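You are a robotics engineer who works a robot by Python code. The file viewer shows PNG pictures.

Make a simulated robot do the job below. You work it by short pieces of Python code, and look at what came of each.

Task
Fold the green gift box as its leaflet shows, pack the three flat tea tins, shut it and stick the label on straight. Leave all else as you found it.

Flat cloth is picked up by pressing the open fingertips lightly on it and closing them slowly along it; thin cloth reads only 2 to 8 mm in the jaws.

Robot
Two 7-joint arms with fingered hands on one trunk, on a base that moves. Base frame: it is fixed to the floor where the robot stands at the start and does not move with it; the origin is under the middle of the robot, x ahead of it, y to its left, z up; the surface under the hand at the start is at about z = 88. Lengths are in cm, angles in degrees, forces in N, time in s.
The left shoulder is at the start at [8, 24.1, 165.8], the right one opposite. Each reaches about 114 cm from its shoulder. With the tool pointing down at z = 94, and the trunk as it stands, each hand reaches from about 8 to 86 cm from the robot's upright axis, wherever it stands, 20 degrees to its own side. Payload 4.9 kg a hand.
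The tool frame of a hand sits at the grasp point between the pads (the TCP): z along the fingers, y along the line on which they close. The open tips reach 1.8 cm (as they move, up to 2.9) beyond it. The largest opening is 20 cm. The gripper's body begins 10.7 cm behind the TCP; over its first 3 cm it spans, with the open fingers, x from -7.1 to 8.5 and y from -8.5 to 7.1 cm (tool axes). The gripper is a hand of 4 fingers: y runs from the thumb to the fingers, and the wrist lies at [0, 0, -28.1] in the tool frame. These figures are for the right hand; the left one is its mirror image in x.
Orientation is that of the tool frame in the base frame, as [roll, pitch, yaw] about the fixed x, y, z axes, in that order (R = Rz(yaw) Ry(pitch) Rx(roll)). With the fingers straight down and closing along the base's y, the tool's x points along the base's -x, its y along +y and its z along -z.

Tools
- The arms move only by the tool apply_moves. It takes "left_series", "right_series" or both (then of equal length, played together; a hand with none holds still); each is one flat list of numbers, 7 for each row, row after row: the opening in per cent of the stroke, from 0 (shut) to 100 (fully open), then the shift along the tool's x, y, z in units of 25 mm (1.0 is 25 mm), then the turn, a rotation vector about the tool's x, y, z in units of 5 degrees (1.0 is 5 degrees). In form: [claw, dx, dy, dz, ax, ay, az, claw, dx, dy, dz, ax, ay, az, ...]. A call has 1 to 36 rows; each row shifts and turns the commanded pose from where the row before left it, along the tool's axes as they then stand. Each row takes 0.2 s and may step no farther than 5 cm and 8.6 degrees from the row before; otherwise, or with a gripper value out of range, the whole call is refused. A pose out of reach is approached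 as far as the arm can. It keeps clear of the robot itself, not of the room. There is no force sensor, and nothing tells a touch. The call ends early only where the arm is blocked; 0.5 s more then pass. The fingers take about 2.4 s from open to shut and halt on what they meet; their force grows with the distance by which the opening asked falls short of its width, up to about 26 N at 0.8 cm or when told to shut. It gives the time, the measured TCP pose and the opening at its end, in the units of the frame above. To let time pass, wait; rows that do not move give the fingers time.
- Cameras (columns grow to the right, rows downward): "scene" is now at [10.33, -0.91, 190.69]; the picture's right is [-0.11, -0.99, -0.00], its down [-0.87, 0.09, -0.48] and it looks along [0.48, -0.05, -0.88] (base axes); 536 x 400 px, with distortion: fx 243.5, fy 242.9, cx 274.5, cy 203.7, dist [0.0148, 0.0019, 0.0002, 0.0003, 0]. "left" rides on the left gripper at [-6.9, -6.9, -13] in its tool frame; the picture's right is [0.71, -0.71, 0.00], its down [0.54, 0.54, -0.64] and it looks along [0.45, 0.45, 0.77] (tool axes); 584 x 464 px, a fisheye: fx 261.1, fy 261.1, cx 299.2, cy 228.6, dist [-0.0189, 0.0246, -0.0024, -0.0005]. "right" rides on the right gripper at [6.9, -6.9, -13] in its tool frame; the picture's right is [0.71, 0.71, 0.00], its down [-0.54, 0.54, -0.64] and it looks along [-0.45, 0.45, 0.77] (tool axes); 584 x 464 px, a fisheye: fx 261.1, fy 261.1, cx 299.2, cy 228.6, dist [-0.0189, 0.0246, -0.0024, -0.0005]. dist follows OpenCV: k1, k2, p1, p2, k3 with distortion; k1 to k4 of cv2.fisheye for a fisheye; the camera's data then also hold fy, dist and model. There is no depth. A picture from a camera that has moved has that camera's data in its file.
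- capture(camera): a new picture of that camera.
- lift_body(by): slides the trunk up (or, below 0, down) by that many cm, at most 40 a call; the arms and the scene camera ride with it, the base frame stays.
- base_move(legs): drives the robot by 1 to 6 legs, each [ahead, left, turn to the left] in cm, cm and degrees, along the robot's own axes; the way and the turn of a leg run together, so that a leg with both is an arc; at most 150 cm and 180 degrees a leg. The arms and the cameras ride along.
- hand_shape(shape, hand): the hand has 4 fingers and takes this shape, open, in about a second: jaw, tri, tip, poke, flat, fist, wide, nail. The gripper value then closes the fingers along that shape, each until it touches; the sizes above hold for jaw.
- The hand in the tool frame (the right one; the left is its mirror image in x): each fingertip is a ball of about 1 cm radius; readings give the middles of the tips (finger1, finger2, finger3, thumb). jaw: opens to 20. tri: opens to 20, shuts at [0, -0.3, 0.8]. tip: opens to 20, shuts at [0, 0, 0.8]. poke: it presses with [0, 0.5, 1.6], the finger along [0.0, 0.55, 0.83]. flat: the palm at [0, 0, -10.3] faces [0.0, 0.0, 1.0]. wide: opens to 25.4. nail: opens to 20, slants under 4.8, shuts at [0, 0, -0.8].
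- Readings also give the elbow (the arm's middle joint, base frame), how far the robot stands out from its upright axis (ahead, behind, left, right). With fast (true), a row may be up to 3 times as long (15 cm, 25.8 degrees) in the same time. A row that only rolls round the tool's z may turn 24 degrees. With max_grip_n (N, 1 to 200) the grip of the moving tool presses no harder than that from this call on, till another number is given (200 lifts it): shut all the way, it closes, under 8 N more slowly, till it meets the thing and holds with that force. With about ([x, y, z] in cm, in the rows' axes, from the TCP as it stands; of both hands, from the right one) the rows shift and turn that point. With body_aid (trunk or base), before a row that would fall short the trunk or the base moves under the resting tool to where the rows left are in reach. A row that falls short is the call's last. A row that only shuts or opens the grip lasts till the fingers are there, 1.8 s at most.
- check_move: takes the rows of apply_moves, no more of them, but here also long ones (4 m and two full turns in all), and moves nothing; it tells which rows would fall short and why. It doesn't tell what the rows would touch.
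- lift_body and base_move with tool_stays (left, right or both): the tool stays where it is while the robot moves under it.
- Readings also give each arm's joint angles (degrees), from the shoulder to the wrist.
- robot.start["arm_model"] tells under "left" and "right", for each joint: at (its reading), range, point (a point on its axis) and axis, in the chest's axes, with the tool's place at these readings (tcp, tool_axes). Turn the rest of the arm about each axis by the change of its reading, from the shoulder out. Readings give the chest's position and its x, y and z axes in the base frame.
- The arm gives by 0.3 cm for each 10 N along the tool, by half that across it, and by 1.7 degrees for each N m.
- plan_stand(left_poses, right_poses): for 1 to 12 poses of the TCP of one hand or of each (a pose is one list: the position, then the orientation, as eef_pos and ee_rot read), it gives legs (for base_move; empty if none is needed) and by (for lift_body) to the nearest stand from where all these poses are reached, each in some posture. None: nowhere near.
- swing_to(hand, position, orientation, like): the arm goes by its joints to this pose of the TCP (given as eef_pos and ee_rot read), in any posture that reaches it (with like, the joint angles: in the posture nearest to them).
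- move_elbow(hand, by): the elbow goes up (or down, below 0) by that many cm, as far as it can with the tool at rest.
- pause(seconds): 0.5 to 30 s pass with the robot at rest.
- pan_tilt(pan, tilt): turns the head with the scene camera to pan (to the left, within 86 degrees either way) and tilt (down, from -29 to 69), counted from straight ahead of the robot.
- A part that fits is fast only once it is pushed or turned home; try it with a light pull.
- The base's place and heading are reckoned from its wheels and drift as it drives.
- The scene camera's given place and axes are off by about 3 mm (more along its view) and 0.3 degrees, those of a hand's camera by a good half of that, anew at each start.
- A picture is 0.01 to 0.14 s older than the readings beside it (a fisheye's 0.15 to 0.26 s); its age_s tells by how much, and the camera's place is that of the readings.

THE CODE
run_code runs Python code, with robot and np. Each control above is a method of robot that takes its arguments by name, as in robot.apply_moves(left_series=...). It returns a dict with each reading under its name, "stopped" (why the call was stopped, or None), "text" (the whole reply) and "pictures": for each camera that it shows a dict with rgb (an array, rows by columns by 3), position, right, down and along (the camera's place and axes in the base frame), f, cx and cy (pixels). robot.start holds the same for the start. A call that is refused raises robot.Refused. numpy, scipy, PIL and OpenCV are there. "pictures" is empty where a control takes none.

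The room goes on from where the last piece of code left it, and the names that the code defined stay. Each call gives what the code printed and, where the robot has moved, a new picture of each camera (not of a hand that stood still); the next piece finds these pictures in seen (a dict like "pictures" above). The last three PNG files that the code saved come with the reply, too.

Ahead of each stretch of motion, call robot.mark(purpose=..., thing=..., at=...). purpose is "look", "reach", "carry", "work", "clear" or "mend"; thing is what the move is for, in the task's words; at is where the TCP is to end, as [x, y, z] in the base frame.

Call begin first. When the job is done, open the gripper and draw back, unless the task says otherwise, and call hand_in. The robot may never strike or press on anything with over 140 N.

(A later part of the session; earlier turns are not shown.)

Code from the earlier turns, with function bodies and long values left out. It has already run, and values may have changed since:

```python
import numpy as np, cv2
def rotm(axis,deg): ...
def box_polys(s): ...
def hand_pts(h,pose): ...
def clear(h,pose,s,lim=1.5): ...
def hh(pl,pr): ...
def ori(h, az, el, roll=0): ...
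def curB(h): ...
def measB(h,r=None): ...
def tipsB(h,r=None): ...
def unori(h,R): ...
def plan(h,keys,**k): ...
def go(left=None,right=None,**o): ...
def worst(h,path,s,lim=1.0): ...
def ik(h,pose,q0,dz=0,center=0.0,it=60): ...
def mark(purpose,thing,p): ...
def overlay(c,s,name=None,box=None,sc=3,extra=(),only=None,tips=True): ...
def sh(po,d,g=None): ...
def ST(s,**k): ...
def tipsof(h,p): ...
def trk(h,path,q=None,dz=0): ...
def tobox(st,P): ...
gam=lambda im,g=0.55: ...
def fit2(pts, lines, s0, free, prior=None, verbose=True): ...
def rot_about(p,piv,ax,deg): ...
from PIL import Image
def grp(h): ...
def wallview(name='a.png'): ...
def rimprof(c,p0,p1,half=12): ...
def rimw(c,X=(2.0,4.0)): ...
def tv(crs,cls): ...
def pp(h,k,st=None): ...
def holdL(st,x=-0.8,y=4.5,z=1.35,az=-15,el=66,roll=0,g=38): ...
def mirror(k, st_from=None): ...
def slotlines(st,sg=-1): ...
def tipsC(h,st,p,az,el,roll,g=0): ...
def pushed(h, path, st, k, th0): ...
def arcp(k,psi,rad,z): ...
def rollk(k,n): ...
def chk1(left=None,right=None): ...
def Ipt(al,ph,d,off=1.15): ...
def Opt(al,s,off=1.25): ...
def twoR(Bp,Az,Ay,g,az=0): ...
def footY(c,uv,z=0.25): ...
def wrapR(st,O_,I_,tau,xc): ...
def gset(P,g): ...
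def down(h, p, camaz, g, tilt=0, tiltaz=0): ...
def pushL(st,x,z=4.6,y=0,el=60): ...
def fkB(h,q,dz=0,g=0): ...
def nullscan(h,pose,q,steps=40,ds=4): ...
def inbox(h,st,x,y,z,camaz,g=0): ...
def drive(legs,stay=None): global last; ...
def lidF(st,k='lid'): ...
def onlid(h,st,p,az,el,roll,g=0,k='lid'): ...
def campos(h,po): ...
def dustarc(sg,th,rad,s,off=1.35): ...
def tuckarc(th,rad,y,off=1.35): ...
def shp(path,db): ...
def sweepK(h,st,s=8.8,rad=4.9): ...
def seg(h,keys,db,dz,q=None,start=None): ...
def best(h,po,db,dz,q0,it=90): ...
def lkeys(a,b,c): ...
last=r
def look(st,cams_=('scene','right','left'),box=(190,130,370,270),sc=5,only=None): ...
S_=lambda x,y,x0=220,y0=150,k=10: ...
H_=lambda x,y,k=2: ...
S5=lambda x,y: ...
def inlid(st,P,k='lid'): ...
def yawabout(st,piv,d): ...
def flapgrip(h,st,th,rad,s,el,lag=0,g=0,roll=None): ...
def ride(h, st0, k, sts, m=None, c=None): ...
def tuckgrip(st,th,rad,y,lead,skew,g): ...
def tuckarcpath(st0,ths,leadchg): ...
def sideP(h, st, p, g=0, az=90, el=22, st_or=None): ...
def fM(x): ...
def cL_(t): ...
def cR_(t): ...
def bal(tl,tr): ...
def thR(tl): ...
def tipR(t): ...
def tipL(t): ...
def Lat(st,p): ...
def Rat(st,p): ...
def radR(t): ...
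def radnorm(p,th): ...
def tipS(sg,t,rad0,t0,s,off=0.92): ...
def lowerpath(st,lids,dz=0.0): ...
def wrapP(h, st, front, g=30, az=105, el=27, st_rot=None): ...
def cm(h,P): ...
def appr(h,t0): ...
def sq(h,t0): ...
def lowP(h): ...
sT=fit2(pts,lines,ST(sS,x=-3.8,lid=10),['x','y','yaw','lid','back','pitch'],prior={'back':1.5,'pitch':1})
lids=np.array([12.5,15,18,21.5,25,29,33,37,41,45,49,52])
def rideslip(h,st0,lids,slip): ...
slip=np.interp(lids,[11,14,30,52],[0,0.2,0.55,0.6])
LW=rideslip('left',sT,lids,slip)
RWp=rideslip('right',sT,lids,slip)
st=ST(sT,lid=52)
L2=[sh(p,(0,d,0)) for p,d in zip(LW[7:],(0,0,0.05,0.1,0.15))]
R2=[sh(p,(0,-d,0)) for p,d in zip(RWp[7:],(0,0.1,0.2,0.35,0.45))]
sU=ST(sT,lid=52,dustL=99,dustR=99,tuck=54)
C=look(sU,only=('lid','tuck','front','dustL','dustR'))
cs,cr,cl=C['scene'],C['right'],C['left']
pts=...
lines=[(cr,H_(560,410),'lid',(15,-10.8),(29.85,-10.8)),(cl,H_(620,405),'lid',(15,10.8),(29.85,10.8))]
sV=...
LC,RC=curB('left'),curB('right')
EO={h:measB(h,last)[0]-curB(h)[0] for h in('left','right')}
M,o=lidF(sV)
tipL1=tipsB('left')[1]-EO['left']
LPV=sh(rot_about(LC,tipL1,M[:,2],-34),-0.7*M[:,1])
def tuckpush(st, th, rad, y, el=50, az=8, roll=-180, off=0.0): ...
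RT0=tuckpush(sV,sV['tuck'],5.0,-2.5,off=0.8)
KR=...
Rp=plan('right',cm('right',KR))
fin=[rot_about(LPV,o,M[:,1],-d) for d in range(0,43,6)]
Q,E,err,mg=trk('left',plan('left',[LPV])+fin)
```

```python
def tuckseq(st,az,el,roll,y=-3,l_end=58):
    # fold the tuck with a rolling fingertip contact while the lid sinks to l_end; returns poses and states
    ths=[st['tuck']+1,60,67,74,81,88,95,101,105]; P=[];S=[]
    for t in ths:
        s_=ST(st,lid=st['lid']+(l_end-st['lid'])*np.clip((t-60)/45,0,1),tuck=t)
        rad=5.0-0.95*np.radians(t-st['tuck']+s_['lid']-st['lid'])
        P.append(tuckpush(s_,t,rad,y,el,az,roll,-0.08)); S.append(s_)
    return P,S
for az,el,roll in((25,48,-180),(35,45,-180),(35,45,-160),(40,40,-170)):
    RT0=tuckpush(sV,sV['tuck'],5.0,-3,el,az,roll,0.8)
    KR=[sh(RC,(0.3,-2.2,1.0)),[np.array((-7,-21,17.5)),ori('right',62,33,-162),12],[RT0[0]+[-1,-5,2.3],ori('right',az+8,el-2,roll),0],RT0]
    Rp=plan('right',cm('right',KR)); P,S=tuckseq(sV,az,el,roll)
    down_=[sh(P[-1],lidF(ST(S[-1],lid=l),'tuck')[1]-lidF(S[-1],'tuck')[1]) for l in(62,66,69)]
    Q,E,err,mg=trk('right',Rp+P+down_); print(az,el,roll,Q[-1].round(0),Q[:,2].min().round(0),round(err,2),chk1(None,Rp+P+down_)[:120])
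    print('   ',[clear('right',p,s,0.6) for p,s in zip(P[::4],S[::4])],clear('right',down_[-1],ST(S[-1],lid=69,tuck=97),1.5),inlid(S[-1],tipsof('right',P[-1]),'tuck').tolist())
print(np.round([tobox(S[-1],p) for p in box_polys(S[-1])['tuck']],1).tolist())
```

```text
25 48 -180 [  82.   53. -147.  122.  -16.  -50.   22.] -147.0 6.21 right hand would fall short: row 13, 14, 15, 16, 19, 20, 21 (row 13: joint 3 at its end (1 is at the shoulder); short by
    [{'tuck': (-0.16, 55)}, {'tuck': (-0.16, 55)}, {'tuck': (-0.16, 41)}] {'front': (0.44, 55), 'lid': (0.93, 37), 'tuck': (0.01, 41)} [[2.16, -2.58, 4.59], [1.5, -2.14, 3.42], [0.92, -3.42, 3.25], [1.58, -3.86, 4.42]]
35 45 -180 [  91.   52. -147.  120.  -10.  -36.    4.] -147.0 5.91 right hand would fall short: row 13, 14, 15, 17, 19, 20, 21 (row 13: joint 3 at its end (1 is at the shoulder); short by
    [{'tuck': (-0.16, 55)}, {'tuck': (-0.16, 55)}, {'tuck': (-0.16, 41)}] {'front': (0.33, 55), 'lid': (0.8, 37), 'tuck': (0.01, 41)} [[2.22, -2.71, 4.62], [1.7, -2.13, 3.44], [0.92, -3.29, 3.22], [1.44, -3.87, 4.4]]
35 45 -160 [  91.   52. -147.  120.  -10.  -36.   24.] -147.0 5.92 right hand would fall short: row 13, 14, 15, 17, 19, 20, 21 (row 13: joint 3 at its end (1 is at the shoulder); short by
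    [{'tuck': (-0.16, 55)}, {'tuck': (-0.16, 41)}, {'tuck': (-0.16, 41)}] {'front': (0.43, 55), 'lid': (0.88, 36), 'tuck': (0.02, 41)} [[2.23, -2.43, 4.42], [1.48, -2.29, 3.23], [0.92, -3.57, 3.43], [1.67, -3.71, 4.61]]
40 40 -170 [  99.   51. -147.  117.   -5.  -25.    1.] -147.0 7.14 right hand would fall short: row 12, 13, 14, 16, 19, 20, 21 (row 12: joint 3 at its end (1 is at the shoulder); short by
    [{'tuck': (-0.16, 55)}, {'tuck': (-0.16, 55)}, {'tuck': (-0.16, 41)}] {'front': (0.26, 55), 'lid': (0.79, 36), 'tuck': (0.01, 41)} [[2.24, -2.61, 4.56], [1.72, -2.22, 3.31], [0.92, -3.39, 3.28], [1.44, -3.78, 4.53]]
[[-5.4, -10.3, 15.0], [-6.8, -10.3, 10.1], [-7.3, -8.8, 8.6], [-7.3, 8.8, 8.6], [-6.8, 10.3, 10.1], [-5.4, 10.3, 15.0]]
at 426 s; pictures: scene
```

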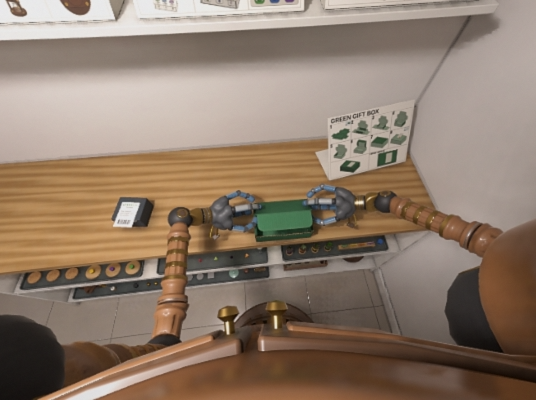

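```python
q0=np.array(last['right_joint angles'])
for L_ in nullscan('right',curB('right'),q0,70,2):
    zs=[l[1][2] for l in L_]; i=int(np.argmin(zs)); print(len(L_),i)
    for l in L_[:i+1:4]: print('    ',l)
    if i>3: qlow=L_[i][0]; LL_=L_
az,el,roll=12,50,-180
RT0=tuckpush(sV,sV['tuck'],5.0,-3,el,az,roll,0.8)
KR=[sh(RC,(0.3,-2.2,1.0)),[np.array((-7,-21,17.5)),ori('right',55,35,-162),12],[RT0[0]+[-1,-5,2.3],ori('right',az+10,el-2,roll),0],RT0]
Rp=plan('right',cm('right',KR)); P,S=tuckseq(sV,az,el,roll)
for l in LL_[3::4][:9]:
    q,e,_,_=ik('right',curB('right'),l[0]); Q,E,err,mg=trk('right',Rp+P,q); print(l[1],Q[len(Rp)].round(0),Q[-1].round(0),E[-1].round(0),round(err,2),round(mg))
```

```text
70 32
     (array([  81.,   54., -125.,   84.,  -42.,   41.,   49.]), array([-43.1, -53.1,  47.4]), 22)
     (array([  85.,   49., -121.,   84.,  -53.,   45.,   56.]), array([-45.5, -51.2,  44.7]), 22)
     (array([  90.,   43., -116.,   84.,  -64.,   52.,   61.]), array([-47.8, -48.4,  41.7]), 17)
     (array([  94.,   37., -111.,   84.,  -74.,   59.,   64.]), array([-49.6, -44.7,  38.7]), 13)
     (array([  99.,   29., -105.,   84.,  -84.,   67.,   66.]), array([-50.7, -40.3,  36. ]), 8)
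     (array([ 103.,   22., -100.,   84.,  -92.,   75.,   66.]), array([-50.9, -35.4,  33.7]), 4)
     (array([ 105.,   14.,  -93.,   84., -101.,   84.,   65.]), array([-50.1, -30.3,  32. ]), 2)
     (array([ 104.,    7.,  -84.,   84., -109.,   91.,   63.]), array([-48.7, -25.8,  31.2]), 3)
     (array([  97.,    4.,  -72.,   84., -113.,   94.,   62.]), array([-47.7, -23.5,  30.9]), 10)
21 0
     (array([  79.,   56., -127.,   84.,  -36.,   39.,   46.]), array([-41.8, -53.8,  48.7]), 20)
[-44.9 -51.7  45.4] [  75.   54. -145.  136.  -10.  -75.   30.] [  74.   52. -147.  125.  -14.  -67.   34.] [-40. -50.  45.] 1.71 0
[-47.3 -49.2  42.5] [ 107.   40. -147.  138. -164.   69.  172.] [ 107.   37. -147.  128. -164.   60.  172.] [-57. -43.  38.] 13.35 0
[-49.2 -45.7  39.5] [ 107.   40. -147.  138. -164.   69.  172.] [ 107.   37. -147.  128. -164.   60.  172.] [-57. -43.  38.] 13.35 0
[-50.5 -41.5  36.6] [ 107.   40. -147.  138. -164.   69.  172.] [ 107.   37. -147.  128. -164.   60.  172.] [-57. -43.  38.] 13.35 0
[-50.9 -36.7  34.2] [ 107.   40. -147.  138. -164.   69.  172.] [ 107.   37. -147.  128. -164.   60.  172.] [-57. -43.  38.] 13.35 0
[-50.4 -31.6  32.4] [ 107.   40. -147.  138. -164.   69.  172.] [ 107.   37. -147.  128. -164.   60.  172.] [-57. -43.  38.] 13.35 0
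[-49.1 -26.7  31.3] [ 107.   40. -147.  138. -164.   69.  172.] [ 107.   37. -147.  128. -164.   60.  172.] [-57. -43.  38.] 13.35 0
[-47.9 -23.9  31. ] [  83.  -66.  -34.  136. -164.   67.   50.] [  91.  -66.  -30.  125. -164.   63.   38.] [-47.  20.  54.] 5.52 0
[-47.4 -22.9  30.9] [  83.  -66.  -34.  136. -164.   67.   50.] [  91.  -66.  -30.  125. -164.   63.   38.] [-47.  20.  54.] 5.52 0
at 426 s; pictures: none, as the robot has not moved
```

```python
for az,el,roll,y in((0,56,-180,-1),(0,60,-180,-1),(12,58,-180,-1),(-10,58,-180,0),(0,60,-135,0)):
    RT0=tuckpush(sV,sV['tuck'],5.0,y,el,az,roll,0.8)
    KR=[sh(RC,(0.3,-2.2,1.0)),[np.array((-5.5,-20,18.5)),ori('right',58,42,-162),12],[RT0[0]+[-0.5,-5,2.3],ori('right',az+15,el,roll),0],RT0]
    Rp=plan('right',cm('right',KR)); P,S=tuckseq(sV,az,el,roll,y)
    down_=[sh(P[-1],lidF(ST(S[-1],lid=l),'tuck')[1]-lidF(S[-1],'tuck')[1]) for l in(62,66,69)]
    Q,E,err,mg=trk('right',Rp+P+down_); print(az,el,roll,Q[-1].round(0),Q[:,2].min().round(0),round(err,2),chk1(None,Rp+P+down_)[:140])
    print('   ',clear('right',P[-1],S[-1],1.0),clear('right',down_[-1],ST(S[-1],lid=69,tuck=97),1.5),min(hh(LPV,p) for p in Rp+P))
```

```text
0 56 -180 [  49.   56. -143.  121.   -2.  -82.   62.] -147.0 1.34 every row is in reach
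    {'tuck': (-0.16, 27)} {'front': (0.64, 55), 'lid': (1.16, 23), 'tuck': (0.02, 27)} 8.5
0 60 -180 [  43.   61. -142.  121.    5.  -80.   66.] -147.0 1.42 every row is in reach
    {'lid': (0.99, 37), 'tuck': (-0.16, 41)} {'front': (0.72, 55), 'lid': (0.99, 23), 'tuck': (0.02, 27)} 8.2
12 58 -180 [  46.   63. -145.  122.   -1.  -72.   57.] -147.0 1.52 every row is in reach
    {'lid': (0.82, 37), 'tuck': (-0.16, 41)} {'front': (0.68, 55), 'lid': (0.82, 37), 'tuck': (0.01, 41)} 9.1
-10 58 -180 [  44.   54. -138.  119.    4.  -88.   69.] -147.0 1.29 every row is in reach
    {'lid': (0.86, 23), 'tuck': (-0.16, 27)} {'front': (0.68, 13), 'lid': (0.86, 23), 'tuck': (0.01, 27)} 7.4
0 60 -135 [  55.   51. -139.  121.    1.  -81.   95.] -147.0 0.92 every row is in reach
    {'lid': (0.49, 23), 'tuck': (-0.16, 27)} {'front': (0.79, 13), 'lid': (0.49, 23), 'tuck': (0.01, 27)} 9.2
at 426 s; pictures: scene
```

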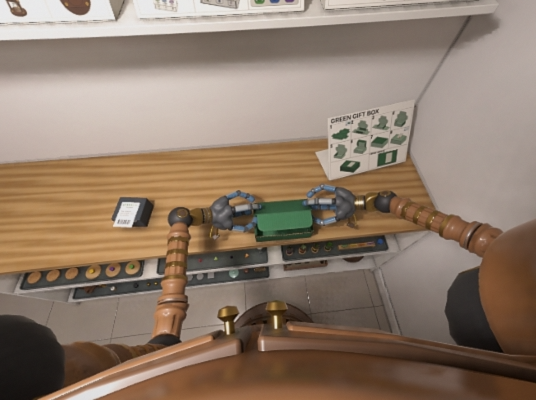

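```python
az,el,roll,y=0,56,-180,-1
RT0=tuckpush(sV,sV['tuck'],5.0,y,el,az,roll,0.8)
KR=[sh(RC,(0.3,-2.2,1.0)),[np.array((-5.5,-20,18.5))-EO['right'],ori('right',58,42,-162),12],sh([RT0[0]+[-0.5,-5,2.3],ori('right',az+15,el,roll),0],-EO['right']),sh(RT0,-EO['right'])]
Rp=plan('right',KR,v=3,w=6); Rp=Rp+[Rp[-1]]*2
Lp=[sh(rot_about(LC,tipL1,M[:,2],-34*u),-0.7*u*M[:,1]) for u in (0.15,0.35,0.55,0.72,0.87,1)]
print(len(Rp),worst('right',[sh(p,EO['right']) for p in Rp],sV,1.5),chk1(Lp+[Lp[-1]]*(len(Rp)-6),Rp))
mark('reach','tuck of the lid',RT0[0])
r=go(Lp,Rp)
C=look(sV,only=('lid','tuck','front','dustL','dustR'))
print(inlid(sV,tipsB('left')),inlid(sV,tipsB('right'),'tuck'))
```

```text
16 {'lid': (0.71, 27, 0), 'dustR': (0.71, 27, 0), 'tuck': (0.72, 13, 13)} every row is in reach
t 430.6 stopped None chest z 163.32
left [-0.34  6.95 13.14] [-96.1  49.6 160.3] gap 5.79 err [ 0.36  0.48 -0.17] 0.9 elbow [-41.  26.  32.] q [-27.1, 8.2, 26.7, 92.5, 37.4, -100.6, -112.8]
right [-13.83  -6.11  19.98] [ -2.7  56.7 178.2] gap 0.0 err [-0.26  0.14  0.27] 1.2 elbow [-25. -46.  50.] q [50.3, 59.7, -136.2, 135.2, 4.2, -92.7, 55.8]
[[-0.95 13.36  7.58]
 [ 1.97  9.41  8.76]
 [ 3.55 10.83  5.33]
 [ 0.78 14.24  3.62]] [[ 1.95 -0.78  6.38]
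 [ 2.53 -0.43  5.23]
 [ 2.59 -1.82  4.95]
 [ 1.95 -1.96  6.22]]
at 431 s; pictures: scene, right, left, a.png, b.png, c.png
```

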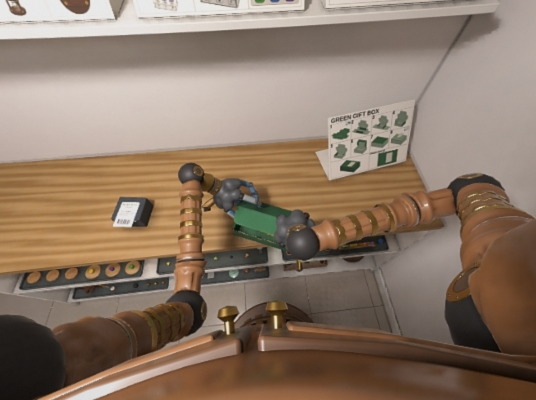

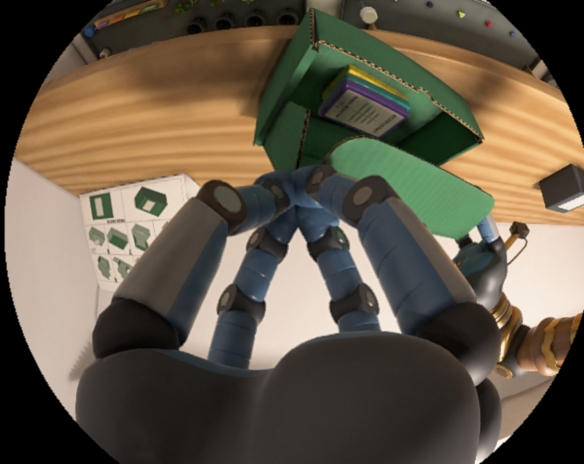

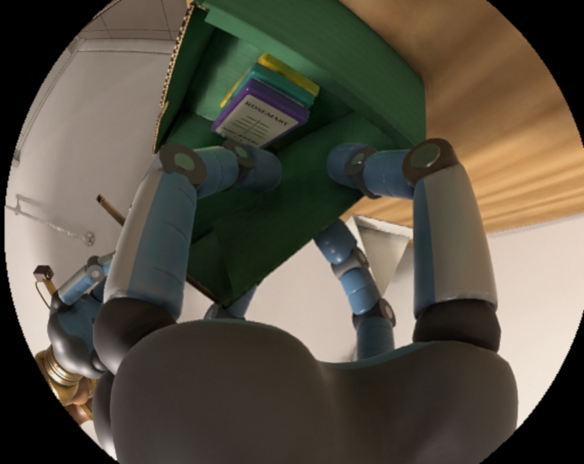

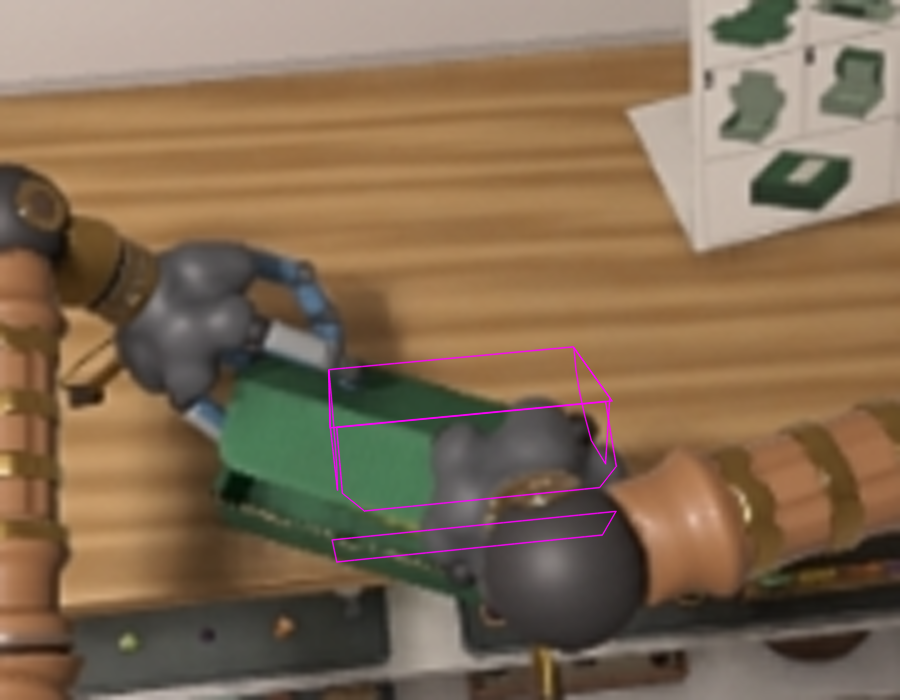

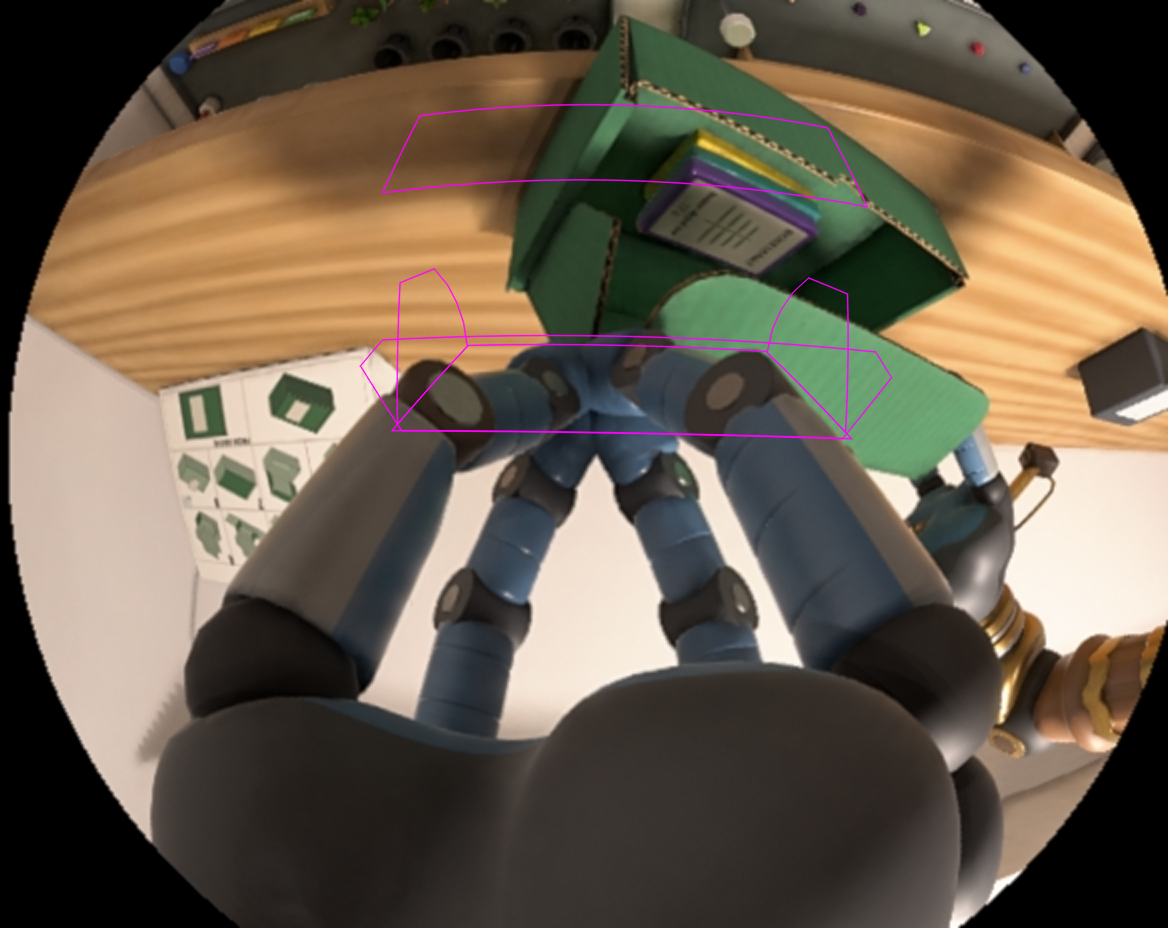

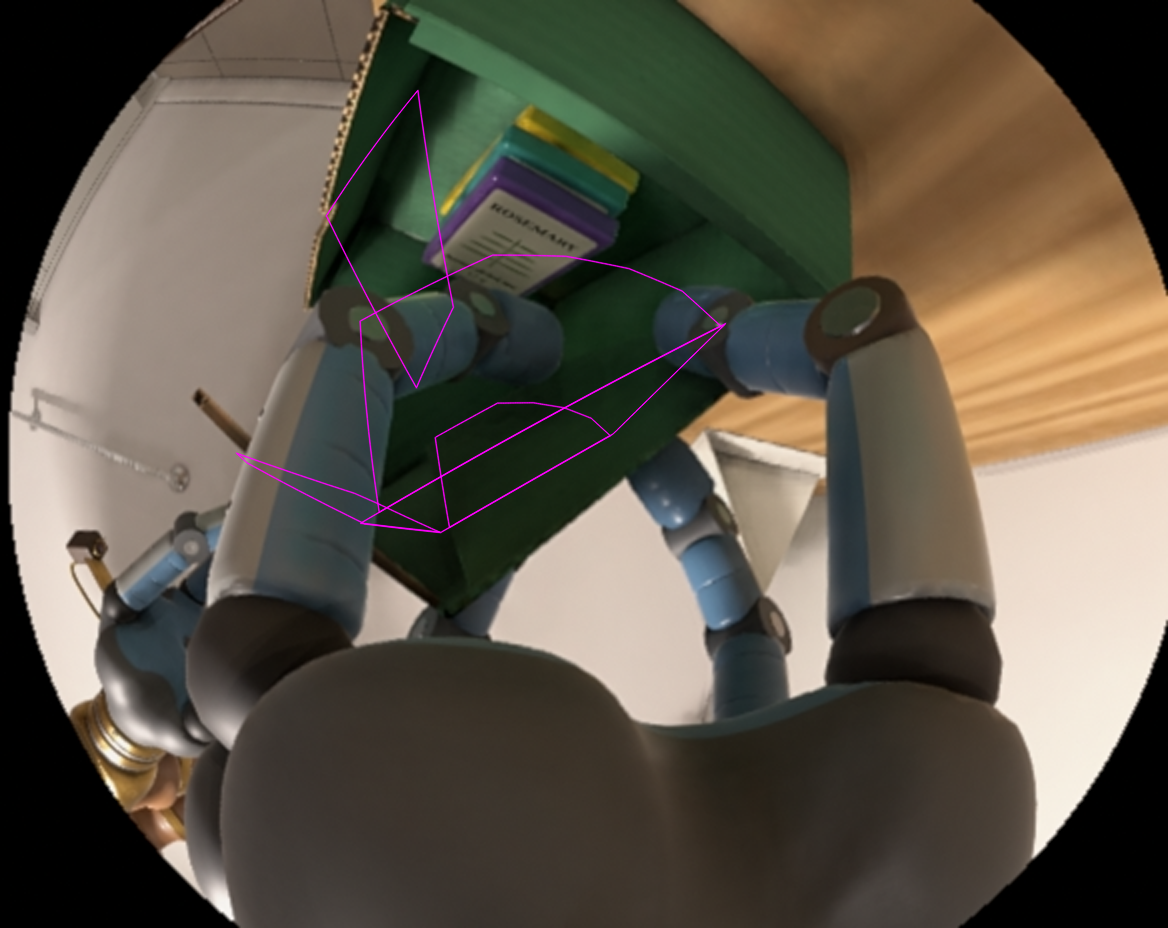

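```python
print(last['left_fingertips'],last['right_fingertips'])
cs,cr,cl=C['scene'],C['right'],C['left']
Image.fromarray(gam(cr['rgb'][0:260,230:520],0.7) if False else cr['rgb'][0:260,230:520]).resize((1160,1040),Image.BICUBIC).save('a.png')
Image.fromarray((255*(cl['rgb'][0:340,80:460]/255.)**0.65).astype(np.uint8)).resize((1140,1020),Image.BICUBIC).save('b.png')
Image.fromarray(cs['rgb'][165:265,205:325]).resize((1200,1000),Image.BICUBIC).save('c.png')
```

```text
[[-2.79, -0.33, 0.34], [0.63, 3.38, 0.6], [2.83, 0.01, 0.43], [-0.02, -3.74, 0.69]] [[0.99, -0.5, 0.88], [0.32, 0.65, 0.82], [-0.86, -0.15, 0.91], [0.07, -1.24, 0.97]]
at 431 s; pictures: a.png, b.png, c.png
```

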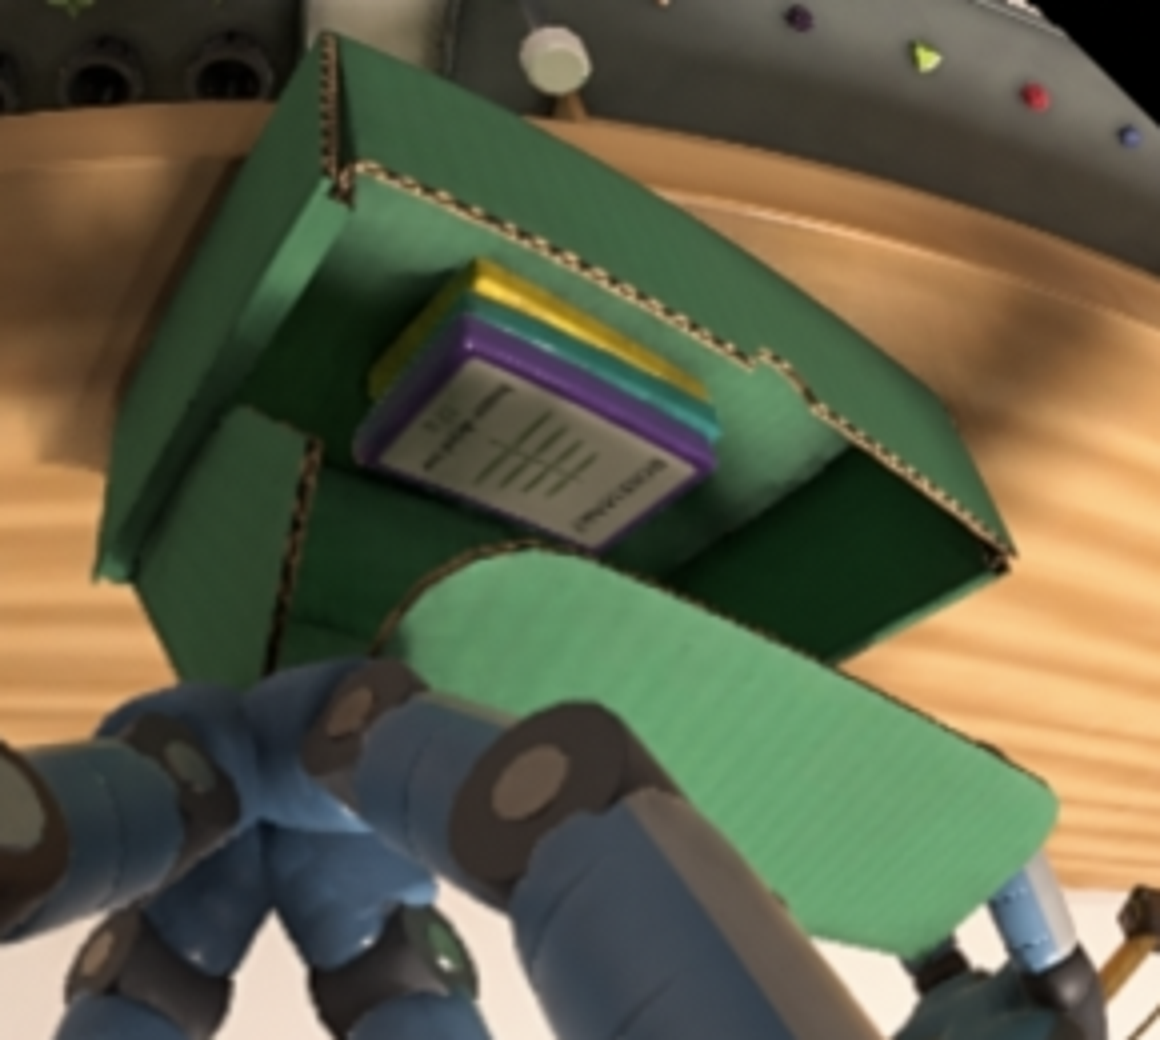

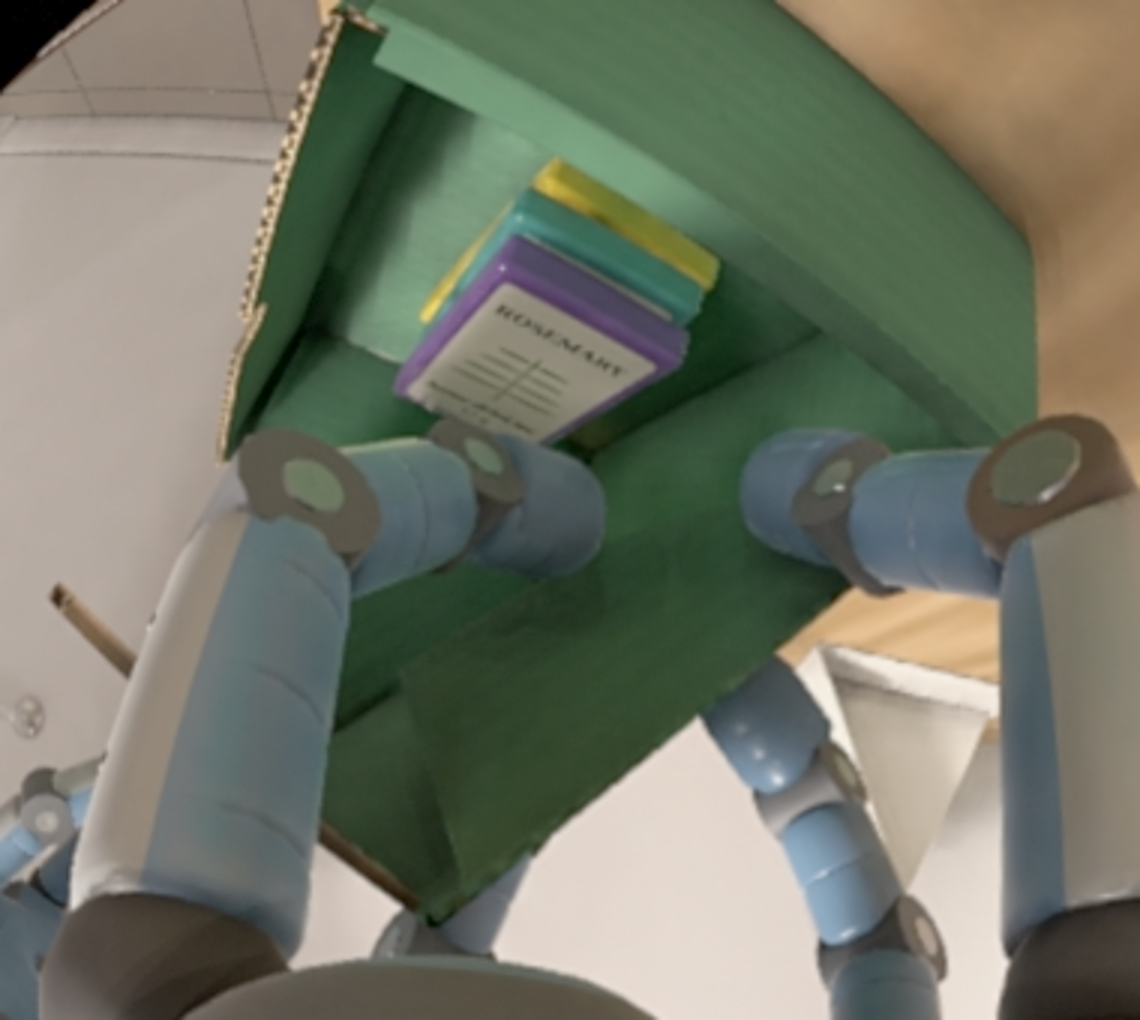

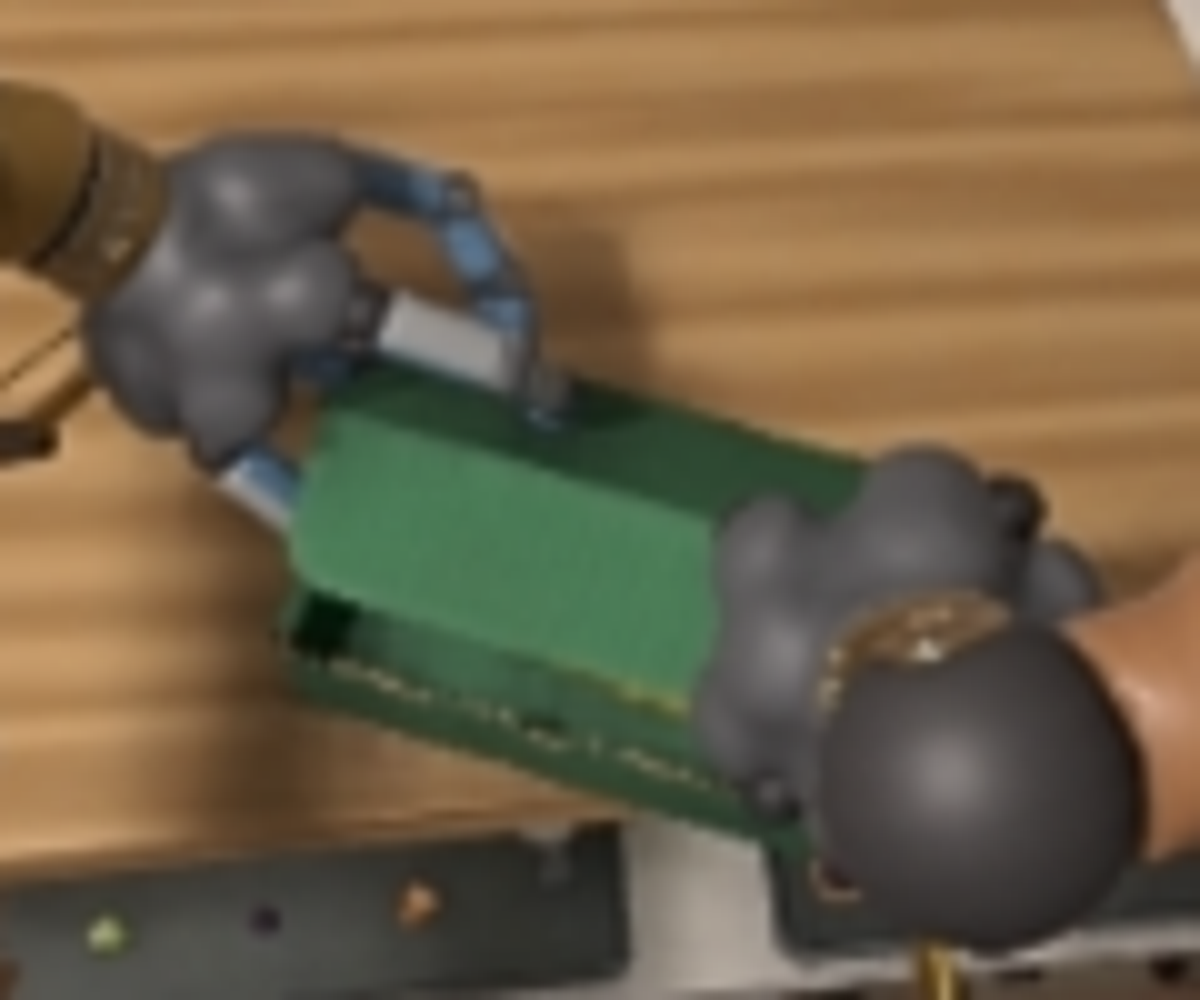

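```python
A_=lambda x,y:S_(x,y,230,0,4); B_=lambda x,y:S_(x,y,80,0,3); C_=lambda x,y:S_(x,y,205,165,10)
pts=[(cr,A_(330,35),'front',(-7.6,-11.65)),(cr,A_(358,168),'front',(-15,-11.65)),(cr,A_(1015,550),'front',(-15,11.65)),(cr,A_(950,405),'front',(-7.6,11.65)),(cr,A_(97,580),'back',(14.85,-11.65)),(cr,A_(318,440),'dustR',(26.8,-17.2)),(cr,A_(915,955),'tuck',(29.85,10.3)),
(cl,B_(335,12),'front',(-15,11.65)),(cl,B_(222,458),'front',(-15,-11.65)),(cl,B_(1032,235),'back',(7.6,11.65)),(cl,B_(432,922),'lid',(29.85,10.8)),(cl,B_(405,665),'dustL',(26.8,17.2)),
(cs,C_(300,695),'front',(-7.6,11.65)),(cs,C_(330,400),'lid',(29.85,10.8))]
lines=[(cr,A_(640,580),'tuck',(36.5,8.8),(36.5,-8.8)),(cr,A_(990,755),'tuck',(36.5,8.8),(36.5,-8.8)),(cl,B_(800,635),'lid',(15,10.8),(29.85,10.8)),(cr,A_(160,640),'lid',(15,-10.8),(29.85,-10.8)),(cs,C_(700,515),'lid',(29.85,10.8),(29.85,-10.8)),(cs,C_(740,835),'front',(-7.6,11.65),(-7.6,-11.65))]
sW=fit2(pts,lines,ST(sV,x=-5,y=2,yaw=-27,lid=40,dustL=120,back=89),['x','y','yaw','lid','back','tuck','front','dustL','dustR','pitch','roll','z'],prior={'back':1.5,'front':1.5,'z':0.3,'pitch':2,'roll':2})
for n,f in zip(('right','left'),'ab'): overlay(C[n],sW,f+'.png',sc=2)
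for h in('left','right'):
    m=measB(h,last); print(h,clear(h,[m[0],m[1],curB(h)[2]],sW,1.5)); print(inlid(sW,tipsB(h)))
print(np.round(box_polys(sW)['base'],1) if 'base' in box_polys(sW) else list(box_polys(sW)))
```

```text
{'x': -5.4, 'y': 2.2, 'yaw': -25.1, 'lid': 41.9, 'back': 89.5, 'tuck': 70.7, 'front': 85.5, 'dustL': 158.9, 'dustR': 90.7, 'pitch': -0.4, 'roll': 0.8, 'z': -0.0}
[0.3, 0.5, -2.6, -1.3, 1.2, 3.0, -3.0, -1.5, 2.6, -0.3, 0.2, -0.8, 1.6, 0.6, -0.3, -0.3, 1.0, 2.3, -1.2, 2.4, 0.4, 0.4, 1.4, -0.4, 0.2, 1.3, -1.7, 1.6, 0.1, -0.2, -0.0, 0.2, -1.4, -1.0]
left {'lid': (-0.28, 27), 'tuck': (-0.1, 31), 'dustL': (-0.4, 55)}
[[-2.7   6.75  8.41]
 [ 1.28  3.66  8.85]
 [ 2.43  6.38  6.11]
 [-1.21  9.17  5.04]]
right {'lid': (0.37, 41), 'tuck': (0.24, 13), 'dustR': (1.08, 41)}
[[ -1.48 -10.66  16.7 ]
 [ -0.38  -9.9   16.71]
 [  0.3  -11.07  16.26]
 [ -0.99 -11.67  16.32]]
[[-17.3  -5.4  -0.2]
 [ -3.6 -11.8  -0.1]
 [  6.5   9.7   0.3]
 [ -7.2  16.2   0.2]]
at 431 s; pictures: a.png, b.png
```

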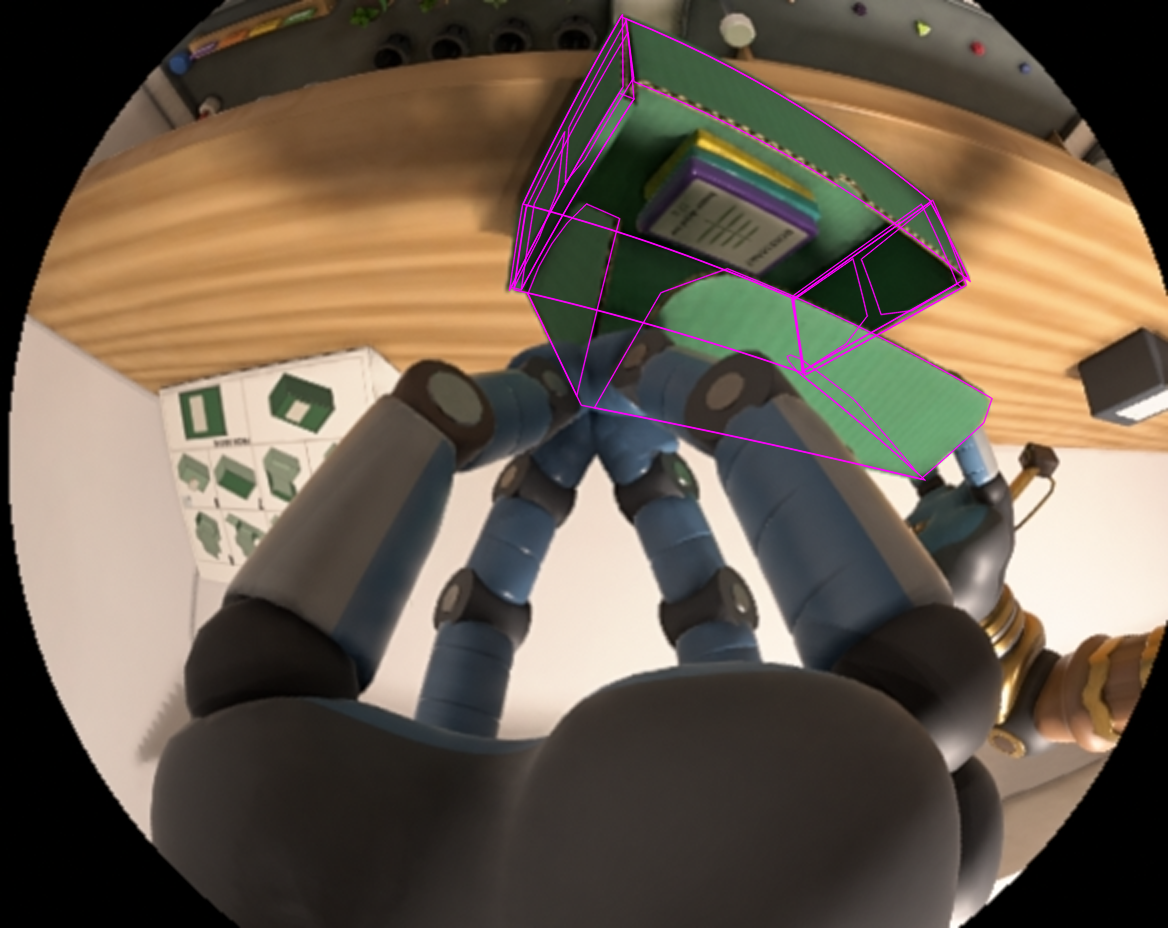

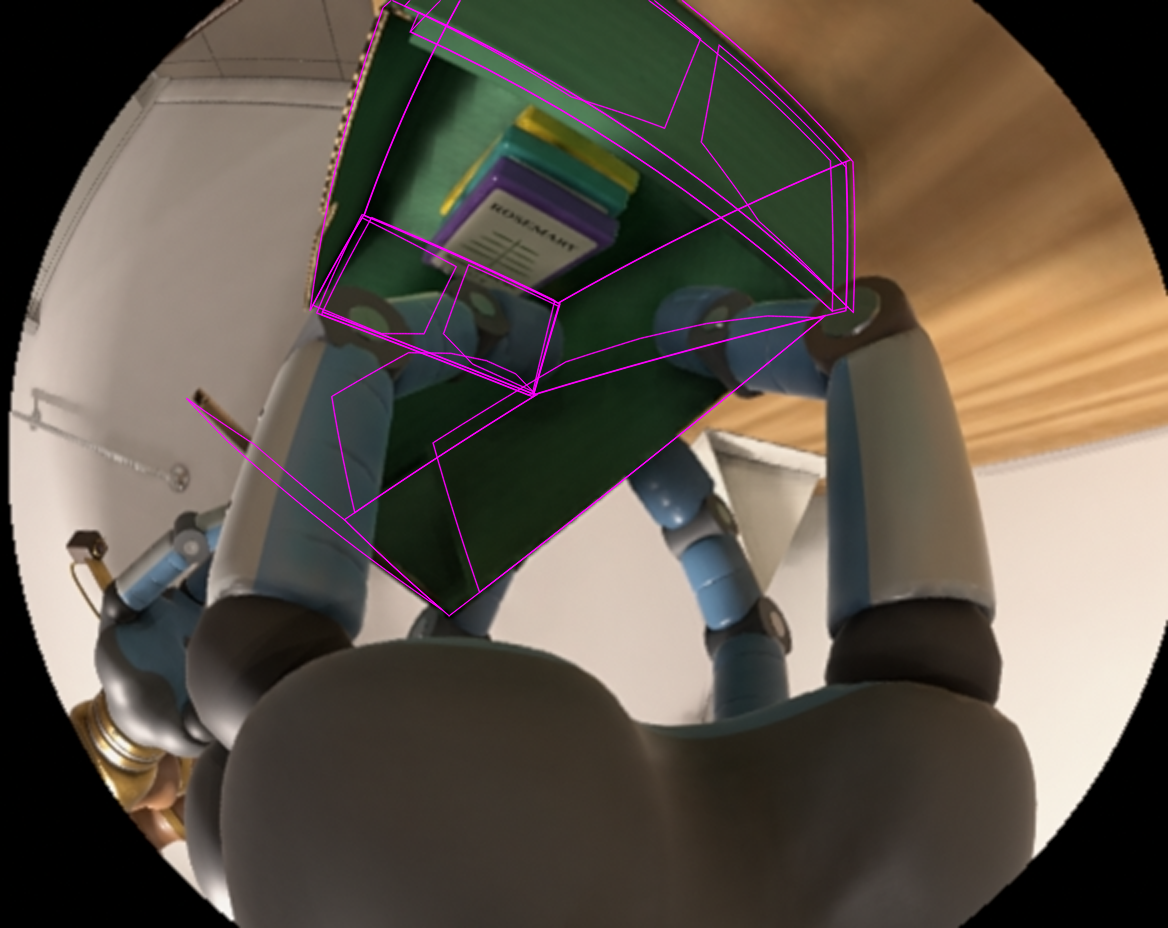

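```python
RC=curB('right'); M,o=lidF(sW); yb=M[:,1]
K=[sh(RC,-0.9*yb+[0,0,0.2]),sh(RC,-2.2*yb+[0,0,1.2]),sh(RC,-3*yb+[0.5,0,4])]
Rp=plan('right',K,v=0.9); print(len(Rp),chk1(None,Rp))
mark('mend','lid of the gift box',K[-1][0])
r=go(None,Rp)
print(r['left_fingertips'],r['right_fingertips'])
C=look(sW,only=('lid','tuck','front','dustL','dustR'))
```

```text
7 every row is in reach
t 432.4 stopped None chest z 163.57
left [-0.53  6.77 13.11] [-95.5  50.2 160.2] gap 5.63 err [ 0.17  0.29 -0.2 ] 0.4 elbow [-40.  26.  32.] q [-27.5, 7.9, 26.5, 93.0, 36.9, -100.1, -111.8]
right [-13.84  -8.59  23.75] [ -2.   56.1 179.5] gap 0.0 err [0.51 0.38 0.09] 0.4 elbow [-26. -49.  53.] q [53.4, 63.5, -135.8, 140.6, 5.3, -93.3, 55.7]
[[-3.76, -0.05, 0.85], [0.34, 3.74, 0.85], [3.71, 0.01, 0.78], [0.11, -3.97, 1.01]] [[1.06, -0.42, 0.94], [0.32, 0.65, 0.82], [-0.86, -0.15, 0.91], [0.02, -1.08, 1.02]]
at 432 s; pictures: scene, right, a.png, b.png, c.png
```

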